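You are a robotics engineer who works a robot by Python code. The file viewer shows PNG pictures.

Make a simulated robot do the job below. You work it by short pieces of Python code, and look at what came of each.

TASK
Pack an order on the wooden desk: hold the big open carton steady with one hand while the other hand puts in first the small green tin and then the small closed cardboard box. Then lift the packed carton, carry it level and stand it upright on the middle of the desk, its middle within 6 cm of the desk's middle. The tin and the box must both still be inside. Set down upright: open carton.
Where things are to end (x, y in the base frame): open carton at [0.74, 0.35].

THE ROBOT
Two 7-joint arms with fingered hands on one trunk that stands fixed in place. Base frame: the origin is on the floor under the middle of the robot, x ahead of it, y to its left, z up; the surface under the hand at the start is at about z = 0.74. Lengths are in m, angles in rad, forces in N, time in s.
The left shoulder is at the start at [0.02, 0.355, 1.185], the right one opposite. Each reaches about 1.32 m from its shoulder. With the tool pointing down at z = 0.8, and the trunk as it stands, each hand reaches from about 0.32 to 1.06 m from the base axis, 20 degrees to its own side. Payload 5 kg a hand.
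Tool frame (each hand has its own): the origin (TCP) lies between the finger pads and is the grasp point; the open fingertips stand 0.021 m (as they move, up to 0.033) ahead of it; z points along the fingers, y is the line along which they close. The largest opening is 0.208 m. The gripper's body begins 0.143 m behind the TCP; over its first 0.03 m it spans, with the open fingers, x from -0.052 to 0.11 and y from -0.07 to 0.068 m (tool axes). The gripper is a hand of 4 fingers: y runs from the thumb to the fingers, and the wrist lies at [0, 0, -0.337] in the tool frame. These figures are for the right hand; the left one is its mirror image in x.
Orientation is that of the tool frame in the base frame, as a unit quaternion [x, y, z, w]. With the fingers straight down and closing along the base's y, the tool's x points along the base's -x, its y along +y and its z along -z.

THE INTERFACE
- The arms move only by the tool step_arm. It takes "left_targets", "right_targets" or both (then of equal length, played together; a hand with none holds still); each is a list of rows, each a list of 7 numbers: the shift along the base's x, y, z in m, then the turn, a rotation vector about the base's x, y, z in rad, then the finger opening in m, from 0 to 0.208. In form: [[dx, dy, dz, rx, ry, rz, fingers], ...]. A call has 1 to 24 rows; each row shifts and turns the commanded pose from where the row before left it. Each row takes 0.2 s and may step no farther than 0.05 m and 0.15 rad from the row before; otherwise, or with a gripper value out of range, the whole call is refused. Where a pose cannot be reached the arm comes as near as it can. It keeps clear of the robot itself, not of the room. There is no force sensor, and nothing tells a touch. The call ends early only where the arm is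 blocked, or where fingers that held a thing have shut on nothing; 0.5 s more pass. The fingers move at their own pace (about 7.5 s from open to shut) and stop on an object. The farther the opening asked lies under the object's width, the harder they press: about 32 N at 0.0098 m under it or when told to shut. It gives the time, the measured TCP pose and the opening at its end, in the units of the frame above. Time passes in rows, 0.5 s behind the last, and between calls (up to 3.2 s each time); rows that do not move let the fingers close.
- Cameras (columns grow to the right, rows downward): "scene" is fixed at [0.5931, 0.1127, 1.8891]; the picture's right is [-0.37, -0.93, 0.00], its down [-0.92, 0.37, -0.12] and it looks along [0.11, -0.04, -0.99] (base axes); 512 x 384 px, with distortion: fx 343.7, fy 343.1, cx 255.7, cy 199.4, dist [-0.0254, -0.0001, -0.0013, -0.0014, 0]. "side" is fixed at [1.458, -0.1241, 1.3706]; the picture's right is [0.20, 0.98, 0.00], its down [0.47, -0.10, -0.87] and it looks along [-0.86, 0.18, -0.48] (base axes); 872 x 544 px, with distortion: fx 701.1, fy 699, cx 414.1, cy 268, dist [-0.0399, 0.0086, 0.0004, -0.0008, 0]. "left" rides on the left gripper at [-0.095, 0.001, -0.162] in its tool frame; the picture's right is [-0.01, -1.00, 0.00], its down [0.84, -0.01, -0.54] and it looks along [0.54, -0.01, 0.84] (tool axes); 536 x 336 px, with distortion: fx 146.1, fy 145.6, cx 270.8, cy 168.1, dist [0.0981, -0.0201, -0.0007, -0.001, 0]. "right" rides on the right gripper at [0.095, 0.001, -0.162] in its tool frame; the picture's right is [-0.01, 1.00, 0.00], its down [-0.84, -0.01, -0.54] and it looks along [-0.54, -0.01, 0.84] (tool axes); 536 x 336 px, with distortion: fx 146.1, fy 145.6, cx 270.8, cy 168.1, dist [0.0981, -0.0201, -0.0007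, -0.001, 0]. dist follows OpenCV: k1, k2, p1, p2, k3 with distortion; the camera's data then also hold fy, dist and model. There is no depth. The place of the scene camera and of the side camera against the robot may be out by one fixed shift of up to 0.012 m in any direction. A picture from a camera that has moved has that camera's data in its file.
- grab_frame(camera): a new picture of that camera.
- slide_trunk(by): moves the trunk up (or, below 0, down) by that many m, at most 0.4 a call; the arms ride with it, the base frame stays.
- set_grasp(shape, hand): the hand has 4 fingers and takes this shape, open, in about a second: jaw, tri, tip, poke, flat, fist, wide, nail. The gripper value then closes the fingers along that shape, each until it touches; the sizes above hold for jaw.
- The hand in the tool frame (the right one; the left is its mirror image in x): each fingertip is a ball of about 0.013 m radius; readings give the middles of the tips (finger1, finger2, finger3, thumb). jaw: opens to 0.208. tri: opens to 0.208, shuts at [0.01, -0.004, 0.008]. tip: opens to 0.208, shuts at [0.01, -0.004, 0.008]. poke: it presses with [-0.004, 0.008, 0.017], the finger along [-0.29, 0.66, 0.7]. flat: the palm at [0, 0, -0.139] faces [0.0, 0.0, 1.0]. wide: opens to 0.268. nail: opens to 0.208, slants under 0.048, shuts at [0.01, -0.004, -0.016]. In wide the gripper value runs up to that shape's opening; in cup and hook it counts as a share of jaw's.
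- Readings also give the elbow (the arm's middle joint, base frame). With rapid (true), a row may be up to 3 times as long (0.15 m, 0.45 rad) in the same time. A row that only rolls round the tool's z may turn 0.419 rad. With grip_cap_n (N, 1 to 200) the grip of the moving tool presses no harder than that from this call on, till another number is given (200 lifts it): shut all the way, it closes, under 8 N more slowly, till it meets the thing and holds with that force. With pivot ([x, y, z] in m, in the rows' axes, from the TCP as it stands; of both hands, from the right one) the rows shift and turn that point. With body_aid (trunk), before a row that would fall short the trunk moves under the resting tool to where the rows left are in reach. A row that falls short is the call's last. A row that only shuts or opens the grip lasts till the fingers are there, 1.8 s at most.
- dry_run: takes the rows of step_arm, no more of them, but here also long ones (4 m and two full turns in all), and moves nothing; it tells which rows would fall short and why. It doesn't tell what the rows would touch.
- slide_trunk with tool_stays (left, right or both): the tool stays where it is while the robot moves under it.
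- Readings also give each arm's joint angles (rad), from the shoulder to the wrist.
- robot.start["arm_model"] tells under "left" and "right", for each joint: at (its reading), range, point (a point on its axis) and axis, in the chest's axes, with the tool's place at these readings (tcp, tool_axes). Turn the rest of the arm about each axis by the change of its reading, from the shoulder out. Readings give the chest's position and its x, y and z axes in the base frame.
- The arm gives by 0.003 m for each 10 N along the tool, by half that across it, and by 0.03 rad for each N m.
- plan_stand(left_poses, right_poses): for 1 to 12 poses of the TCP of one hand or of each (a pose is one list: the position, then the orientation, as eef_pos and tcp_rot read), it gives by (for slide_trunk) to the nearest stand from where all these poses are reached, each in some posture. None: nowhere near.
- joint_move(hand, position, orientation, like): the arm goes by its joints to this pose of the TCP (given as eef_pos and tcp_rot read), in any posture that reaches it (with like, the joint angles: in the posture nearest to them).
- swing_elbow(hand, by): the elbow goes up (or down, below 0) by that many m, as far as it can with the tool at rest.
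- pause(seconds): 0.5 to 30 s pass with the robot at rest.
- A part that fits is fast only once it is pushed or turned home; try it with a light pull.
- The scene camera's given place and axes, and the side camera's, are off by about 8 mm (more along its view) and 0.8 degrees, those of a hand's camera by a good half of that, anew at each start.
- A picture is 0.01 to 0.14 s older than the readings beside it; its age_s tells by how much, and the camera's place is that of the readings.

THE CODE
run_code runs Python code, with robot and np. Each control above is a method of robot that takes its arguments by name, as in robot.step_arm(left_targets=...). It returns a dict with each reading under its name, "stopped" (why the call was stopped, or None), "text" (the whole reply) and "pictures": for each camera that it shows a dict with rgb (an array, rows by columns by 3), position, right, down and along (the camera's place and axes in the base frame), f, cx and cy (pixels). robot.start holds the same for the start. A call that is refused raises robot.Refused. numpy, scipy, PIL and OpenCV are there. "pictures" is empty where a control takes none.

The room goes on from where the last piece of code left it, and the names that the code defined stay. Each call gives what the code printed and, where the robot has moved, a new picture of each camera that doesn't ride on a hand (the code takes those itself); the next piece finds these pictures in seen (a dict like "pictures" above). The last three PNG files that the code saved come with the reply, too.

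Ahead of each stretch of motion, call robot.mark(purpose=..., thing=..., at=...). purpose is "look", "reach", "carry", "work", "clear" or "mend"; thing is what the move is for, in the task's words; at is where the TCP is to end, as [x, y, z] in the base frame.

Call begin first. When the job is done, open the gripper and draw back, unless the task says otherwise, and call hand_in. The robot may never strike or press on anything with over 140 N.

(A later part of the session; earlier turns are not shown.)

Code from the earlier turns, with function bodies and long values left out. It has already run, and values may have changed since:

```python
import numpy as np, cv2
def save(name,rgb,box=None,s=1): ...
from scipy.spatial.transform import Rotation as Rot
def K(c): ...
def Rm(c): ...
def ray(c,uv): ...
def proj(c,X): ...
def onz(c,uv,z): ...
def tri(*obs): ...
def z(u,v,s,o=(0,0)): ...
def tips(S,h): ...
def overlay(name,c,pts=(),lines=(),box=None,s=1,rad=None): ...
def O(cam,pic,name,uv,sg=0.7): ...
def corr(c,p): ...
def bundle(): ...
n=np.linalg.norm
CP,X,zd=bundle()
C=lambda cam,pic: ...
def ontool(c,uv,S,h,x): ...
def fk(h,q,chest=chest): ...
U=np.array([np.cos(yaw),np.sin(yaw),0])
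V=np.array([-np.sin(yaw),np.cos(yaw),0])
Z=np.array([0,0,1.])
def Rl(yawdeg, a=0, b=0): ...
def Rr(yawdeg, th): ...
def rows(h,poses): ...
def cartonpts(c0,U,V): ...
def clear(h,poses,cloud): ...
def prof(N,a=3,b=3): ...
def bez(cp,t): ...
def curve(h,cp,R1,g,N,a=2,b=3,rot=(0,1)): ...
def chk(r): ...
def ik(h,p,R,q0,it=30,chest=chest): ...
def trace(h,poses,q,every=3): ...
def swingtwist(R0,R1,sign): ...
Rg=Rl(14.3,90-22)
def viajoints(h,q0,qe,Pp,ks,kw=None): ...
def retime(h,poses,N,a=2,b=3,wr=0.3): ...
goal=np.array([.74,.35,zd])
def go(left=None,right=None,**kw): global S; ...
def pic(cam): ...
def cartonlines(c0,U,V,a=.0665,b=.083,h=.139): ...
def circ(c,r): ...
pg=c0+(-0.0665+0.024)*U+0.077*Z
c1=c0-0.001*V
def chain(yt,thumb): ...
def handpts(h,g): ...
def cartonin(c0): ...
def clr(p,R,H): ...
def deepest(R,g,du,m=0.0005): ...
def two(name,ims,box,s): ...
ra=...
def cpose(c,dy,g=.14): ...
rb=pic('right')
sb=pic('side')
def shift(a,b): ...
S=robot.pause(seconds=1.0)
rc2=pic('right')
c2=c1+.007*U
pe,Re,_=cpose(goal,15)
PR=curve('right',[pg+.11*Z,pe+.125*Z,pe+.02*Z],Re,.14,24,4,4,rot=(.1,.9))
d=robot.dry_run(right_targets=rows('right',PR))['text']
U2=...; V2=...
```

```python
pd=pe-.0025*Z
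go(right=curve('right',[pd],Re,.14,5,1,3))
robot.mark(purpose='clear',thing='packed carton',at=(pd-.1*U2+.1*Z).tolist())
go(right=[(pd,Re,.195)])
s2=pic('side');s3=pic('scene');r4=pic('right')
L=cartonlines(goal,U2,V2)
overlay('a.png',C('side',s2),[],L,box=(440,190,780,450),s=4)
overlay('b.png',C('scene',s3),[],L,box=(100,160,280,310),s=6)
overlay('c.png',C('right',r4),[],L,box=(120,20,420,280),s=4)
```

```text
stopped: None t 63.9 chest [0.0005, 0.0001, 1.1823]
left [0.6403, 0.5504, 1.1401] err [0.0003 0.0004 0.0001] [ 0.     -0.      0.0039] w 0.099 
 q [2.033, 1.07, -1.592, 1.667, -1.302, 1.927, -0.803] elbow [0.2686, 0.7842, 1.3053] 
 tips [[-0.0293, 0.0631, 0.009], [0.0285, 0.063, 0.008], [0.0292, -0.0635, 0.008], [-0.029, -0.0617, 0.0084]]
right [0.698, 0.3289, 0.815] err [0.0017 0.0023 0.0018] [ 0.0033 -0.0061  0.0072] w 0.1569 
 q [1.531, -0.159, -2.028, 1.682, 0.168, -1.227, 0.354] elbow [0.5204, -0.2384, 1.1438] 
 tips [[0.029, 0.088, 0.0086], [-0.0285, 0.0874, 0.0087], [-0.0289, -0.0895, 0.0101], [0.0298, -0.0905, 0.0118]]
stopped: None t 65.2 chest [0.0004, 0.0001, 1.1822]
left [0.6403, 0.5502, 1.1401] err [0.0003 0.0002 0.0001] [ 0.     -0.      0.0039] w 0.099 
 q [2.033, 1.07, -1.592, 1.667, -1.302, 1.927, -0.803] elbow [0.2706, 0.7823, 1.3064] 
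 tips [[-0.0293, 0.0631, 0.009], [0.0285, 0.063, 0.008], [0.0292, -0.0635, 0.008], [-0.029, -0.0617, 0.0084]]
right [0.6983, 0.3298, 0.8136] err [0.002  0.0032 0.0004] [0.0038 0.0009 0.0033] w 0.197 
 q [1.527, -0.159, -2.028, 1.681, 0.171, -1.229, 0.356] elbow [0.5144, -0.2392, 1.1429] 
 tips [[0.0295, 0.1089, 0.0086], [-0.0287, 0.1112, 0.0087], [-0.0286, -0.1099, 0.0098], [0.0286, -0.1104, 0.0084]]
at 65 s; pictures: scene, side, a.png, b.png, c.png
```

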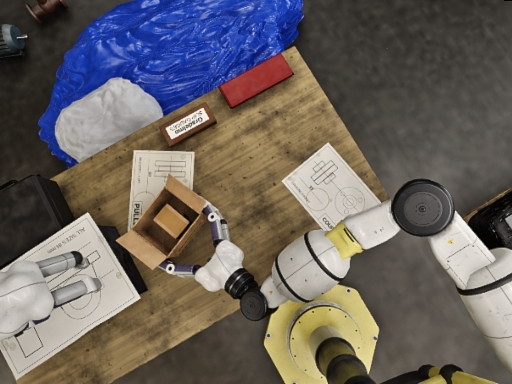

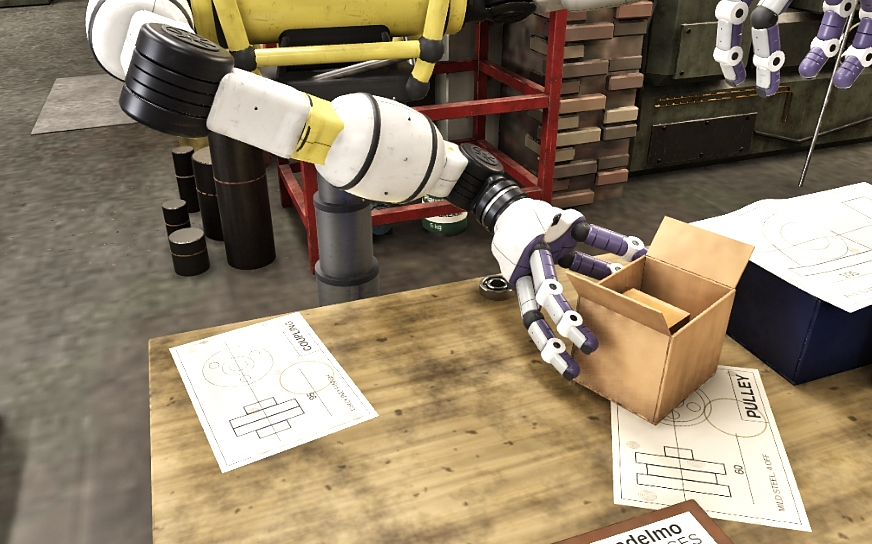

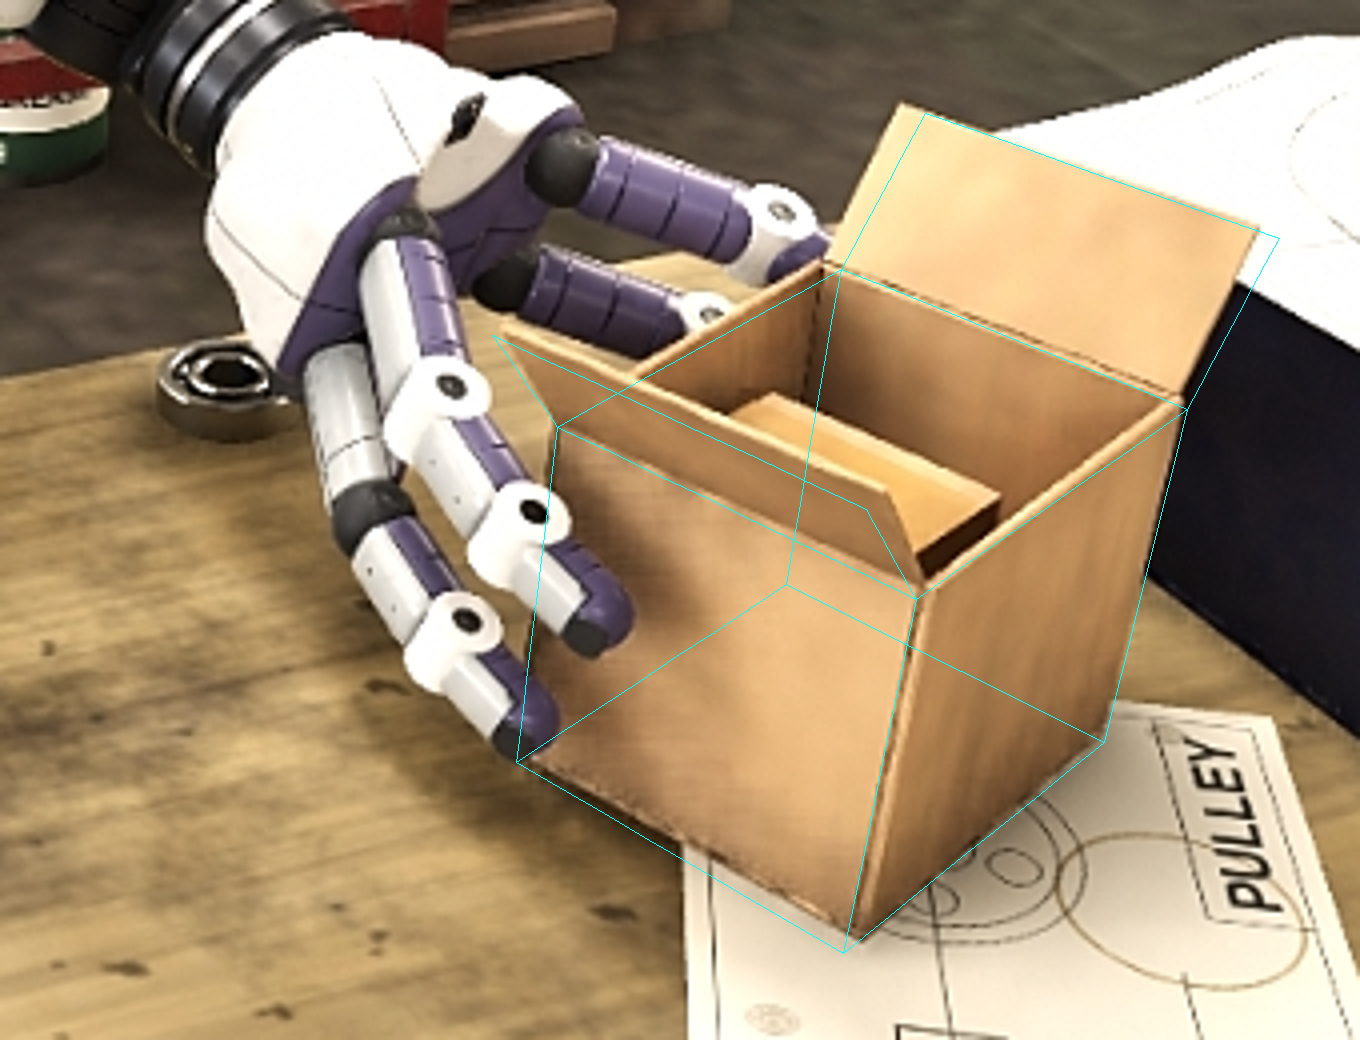

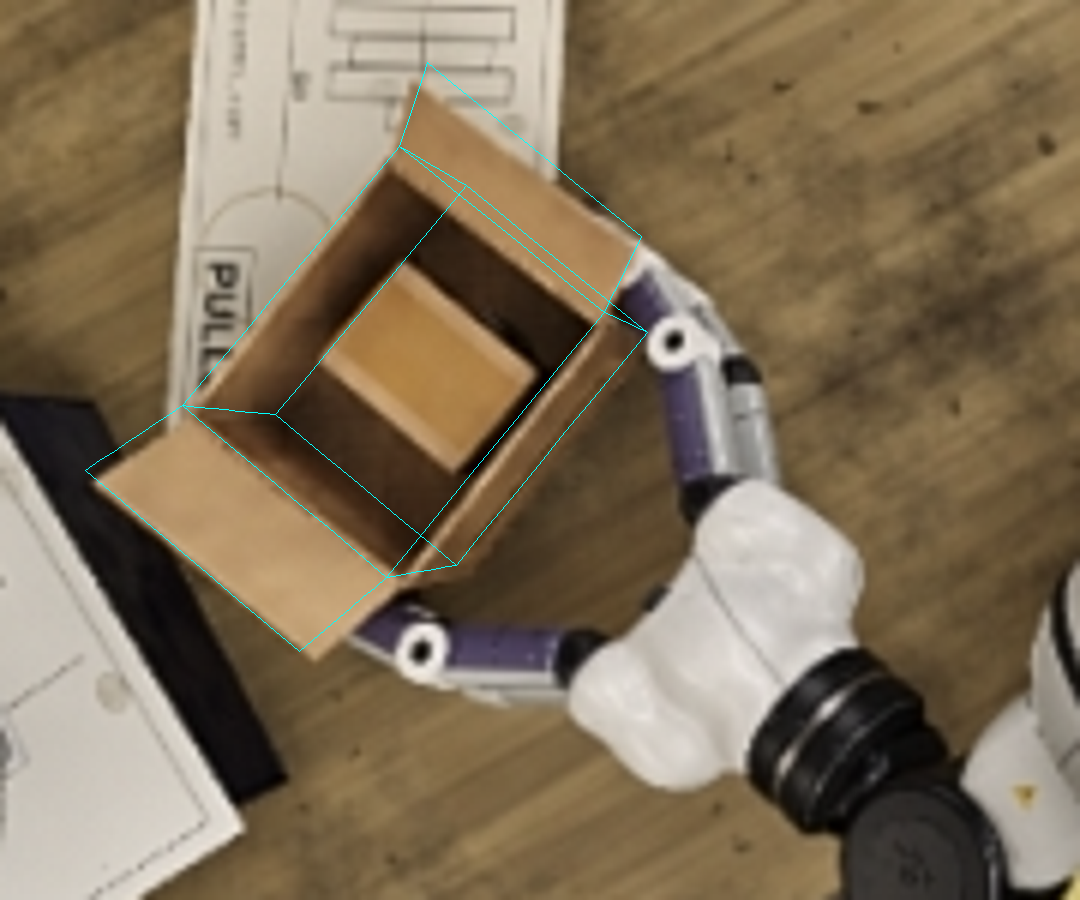

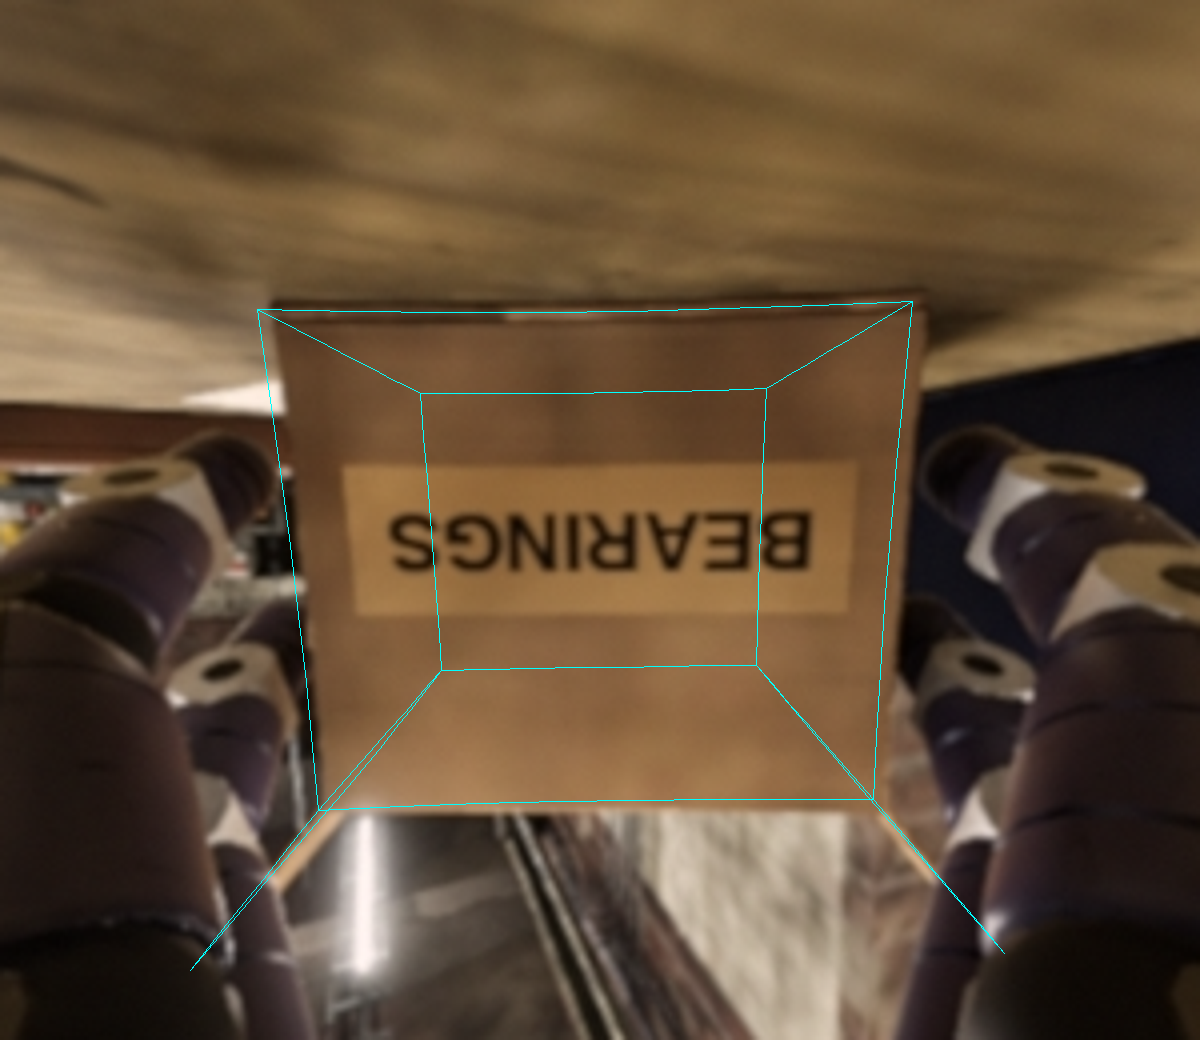

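```python
ze=Re.apply([0,0,1]);end=pd-.13*ze+.09*Z-.1*V2
PR=curve('right',[pd-.09*ze,pd-.13*ze,end],Re,.208,10,2,3)
cl=clear('right',PR,cartonpts(goal-.004*U2+.003*V2,U2,V2));print(chk(rows('right',PR)),cl.T)
d=robot.dry_run(right_targets=rows('right',PR))['text'];print(d)
if d.startswith('every') and cl[:,0].min()>.008:
    robot.mark(purpose='clear',thing='packed carton',at=end.tolist())
    go(right=PR)
    s2=pic('side');s3=pic('scene');l4=pic('left')
    save('a.png',s2['rgb'],(440,150,830,544),3)
    save('b.png',255*(s3['rgb']/255.)**.7,(100,140,280,310),6)
    save('c.png',255*(l4['rgb']/255.)**.6,(268,0,536,200),5)
```

```text
(np.float64(0.03167502524607187), np.float64(1.0772060116306953e-16)) [[0.0126 0.017  0.0229 0.0356 0.0518 0.0703 0.0882 0.0939 0.0976 0.0996]
 [0.0304 0.0385 0.0517 0.0682 0.0888 0.1109 0.1329 0.1491 0.1598 0.1651]]
every row is in reach
right fingertips at the last pose, as now bent (base frame): [[0.586, 0.276, 0.922], [0.604, 0.288, 0.976], [0.713, 0.095, 0.975], [0.694, 0.084, 0.921]]
stopped: None t 67.7 chest [0.0014, 0.0004, 1.1828]
left [0.6403, 0.5504, 1.1401] err [0.0003 0.0004 0.0001] [ 0.     -0.      0.0039] w 0.099 
 q [2.032, 1.072, -1.592, 1.669, -1.302, 1.925, -0.803] elbow [0.2663, 0.7834, 1.3078] 
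 tips [[-0.0293, 0.0631, 0.009], [0.0285, 0.063, 0.008], [0.0292, -0.0635, 0.008], [-0.029, -0.0617, 0.0084]]
right [0.6413, 0.1824, 0.9532] err [0.0011 0.0019 0.0013] [0.0043 0.0011 0.006 ] w 0.2081 
 q [1.735, 0.122, -1.934, 2.159, 0.283, -1.372, 0.332] elbow [0.5271, -0.3834, 1.2549] 
 tips [[0.0288, 0.1165, 0.0079], [-0.0299, 0.1164, 0.0089], [-0.0291, -0.1166, 0.0089], [0.0288, -0.1169, 0.01]]
at 68 s; pictures: scene, side, a.png, b.png, c.png
```

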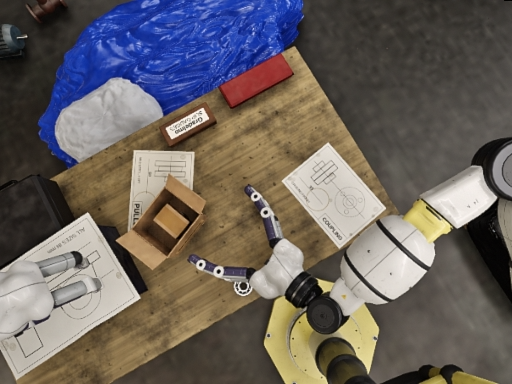

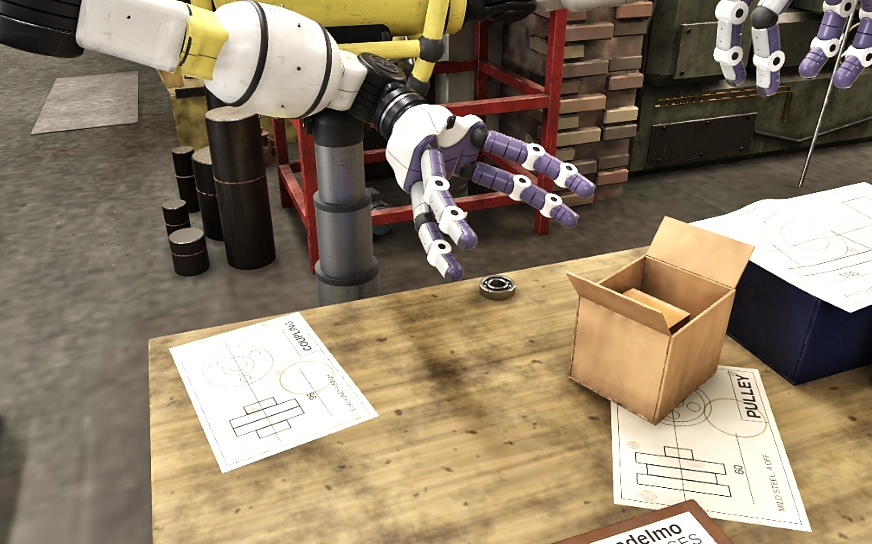

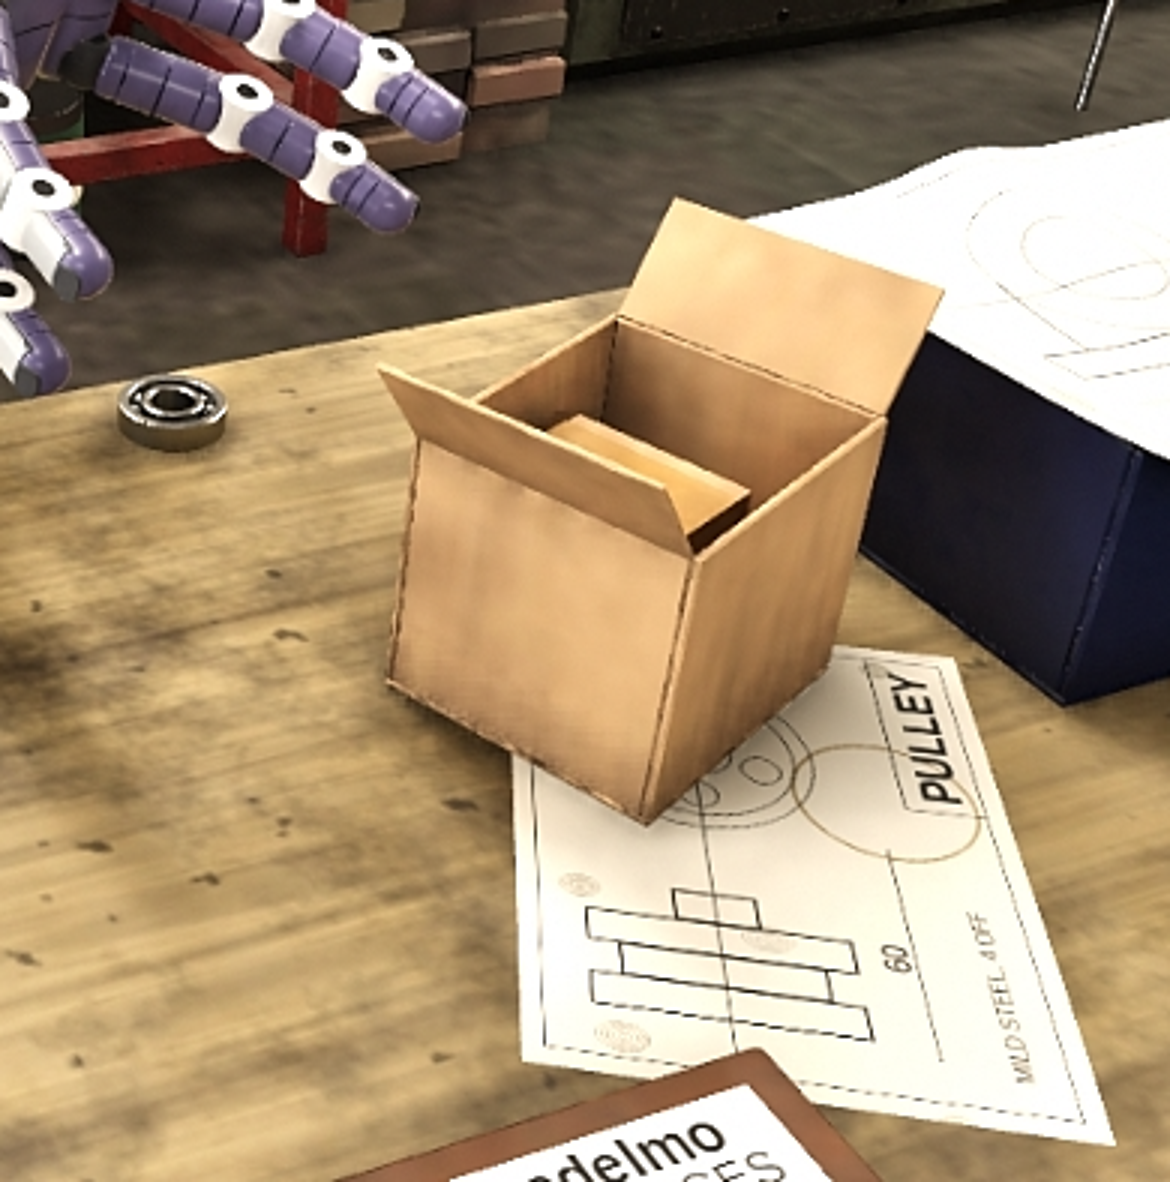

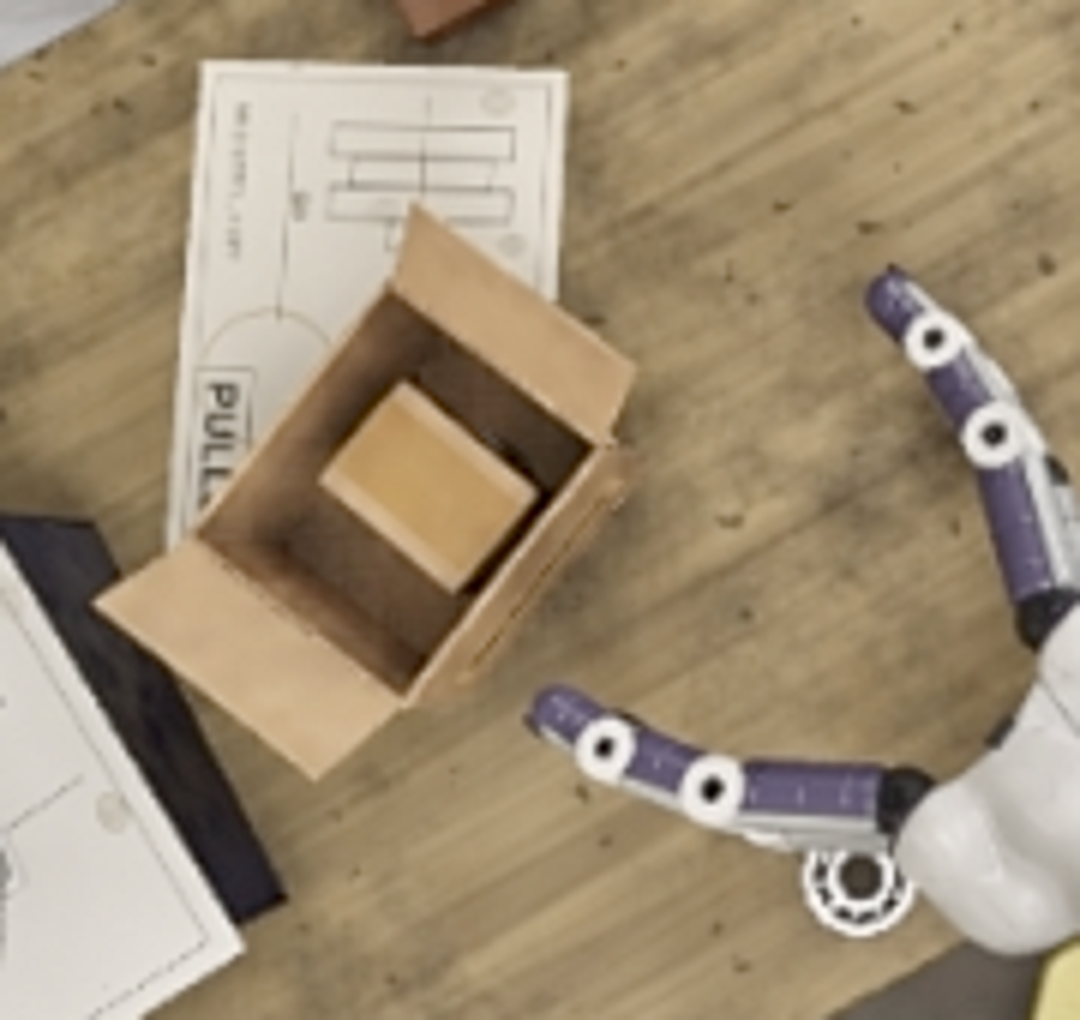

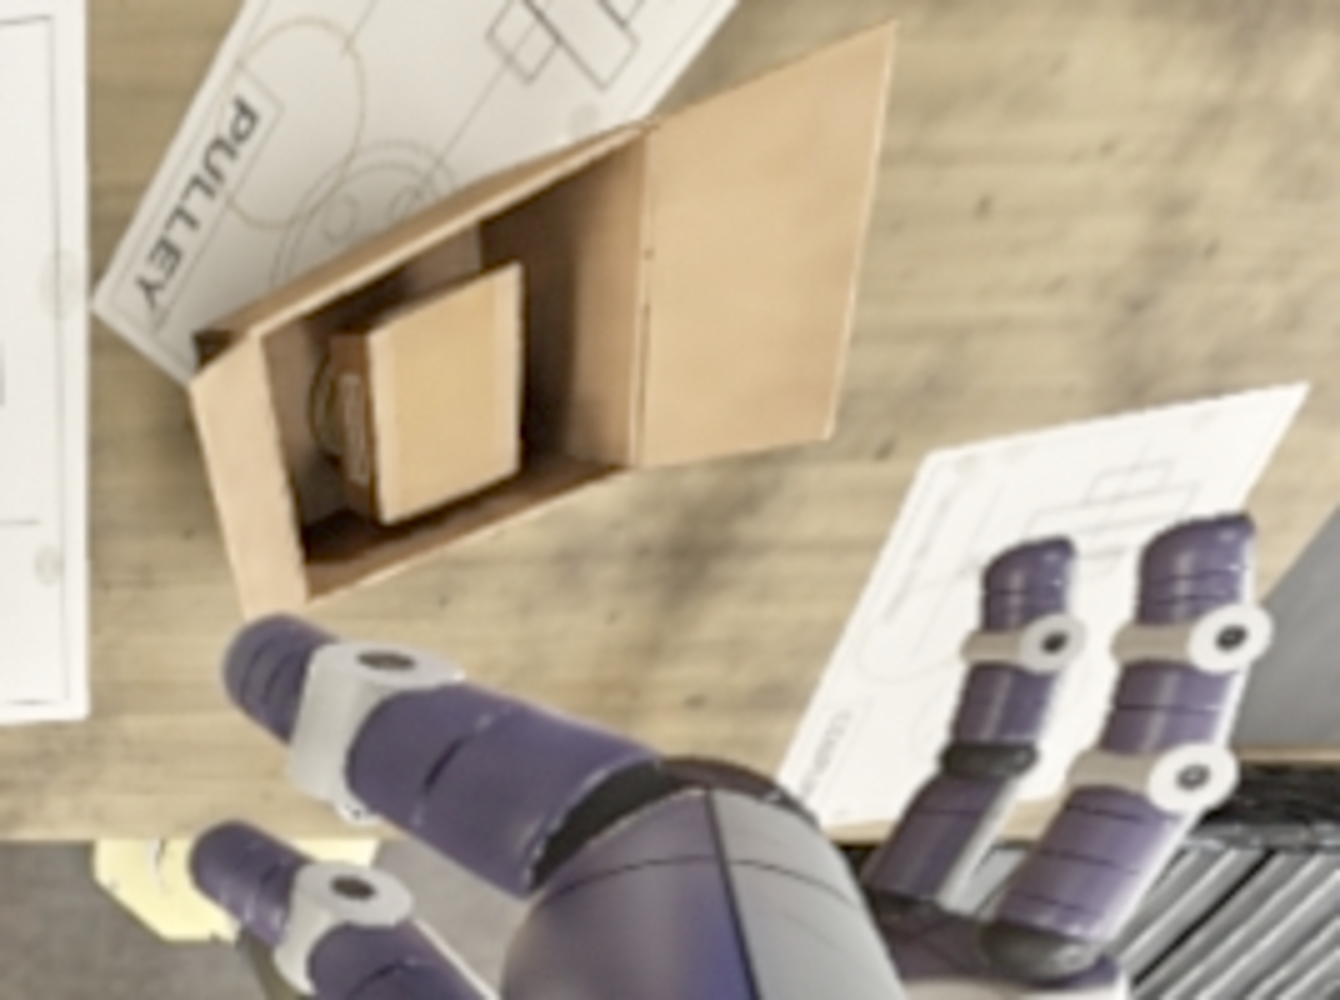

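```python
a_,b_=C('scene',s3),C('side',s2)
Q=np.array([tri((a_,z(*p,6,(100,140))),(b_,z(*q,3,(440,150))))[0] for p,q in[((388,282),(696,559)),((190,532),(884,416)),((408,705),(617,315)),((606,441),(418,437))]])
print(Q,Q.mean(0),n(Q.mean(0)[:2]-goal[:2]),[n(Q[i]-Q[i-1]) for i in range(4)])
print('box top',tri((a_,z(319,482,6,(100,140))),(b_,z(750,493,3,(440,150)))))
print('sheet shift',[n(onz(b_,z(*q,3,(440,150)),zd)-X[k]) for k,q in[('pul1',(1115,1145)),('pul2',(523,1060)),('pul4',(953,657))]])
```

```text
[[0.8329 0.3179 0.878 ]
 [0.753  0.4524 0.881 ]
 [0.6347 0.3835 0.8785]
 [0.7186 0.2464 0.8768]] [0.7348 0.35   0.8786] 0.0052020439203883636 [np.float64(0.1348842543430277), np.float64(0.15651229192500277), np.float64(0.13693872913794014), np.float64(0.1607068338334748)]
box top (array([0.7567, 0.3916, 0.8513]), array([0.0003, 0.0003]))
sheet shift [np.float64(0.011470853197349688), np.float64(0.008161837733836103), np.float64(0.005965117550218908)]
at 68 s; pictures: none, as the robot has not moved
```

Request:
hand_in()

```text
Handed in.
```

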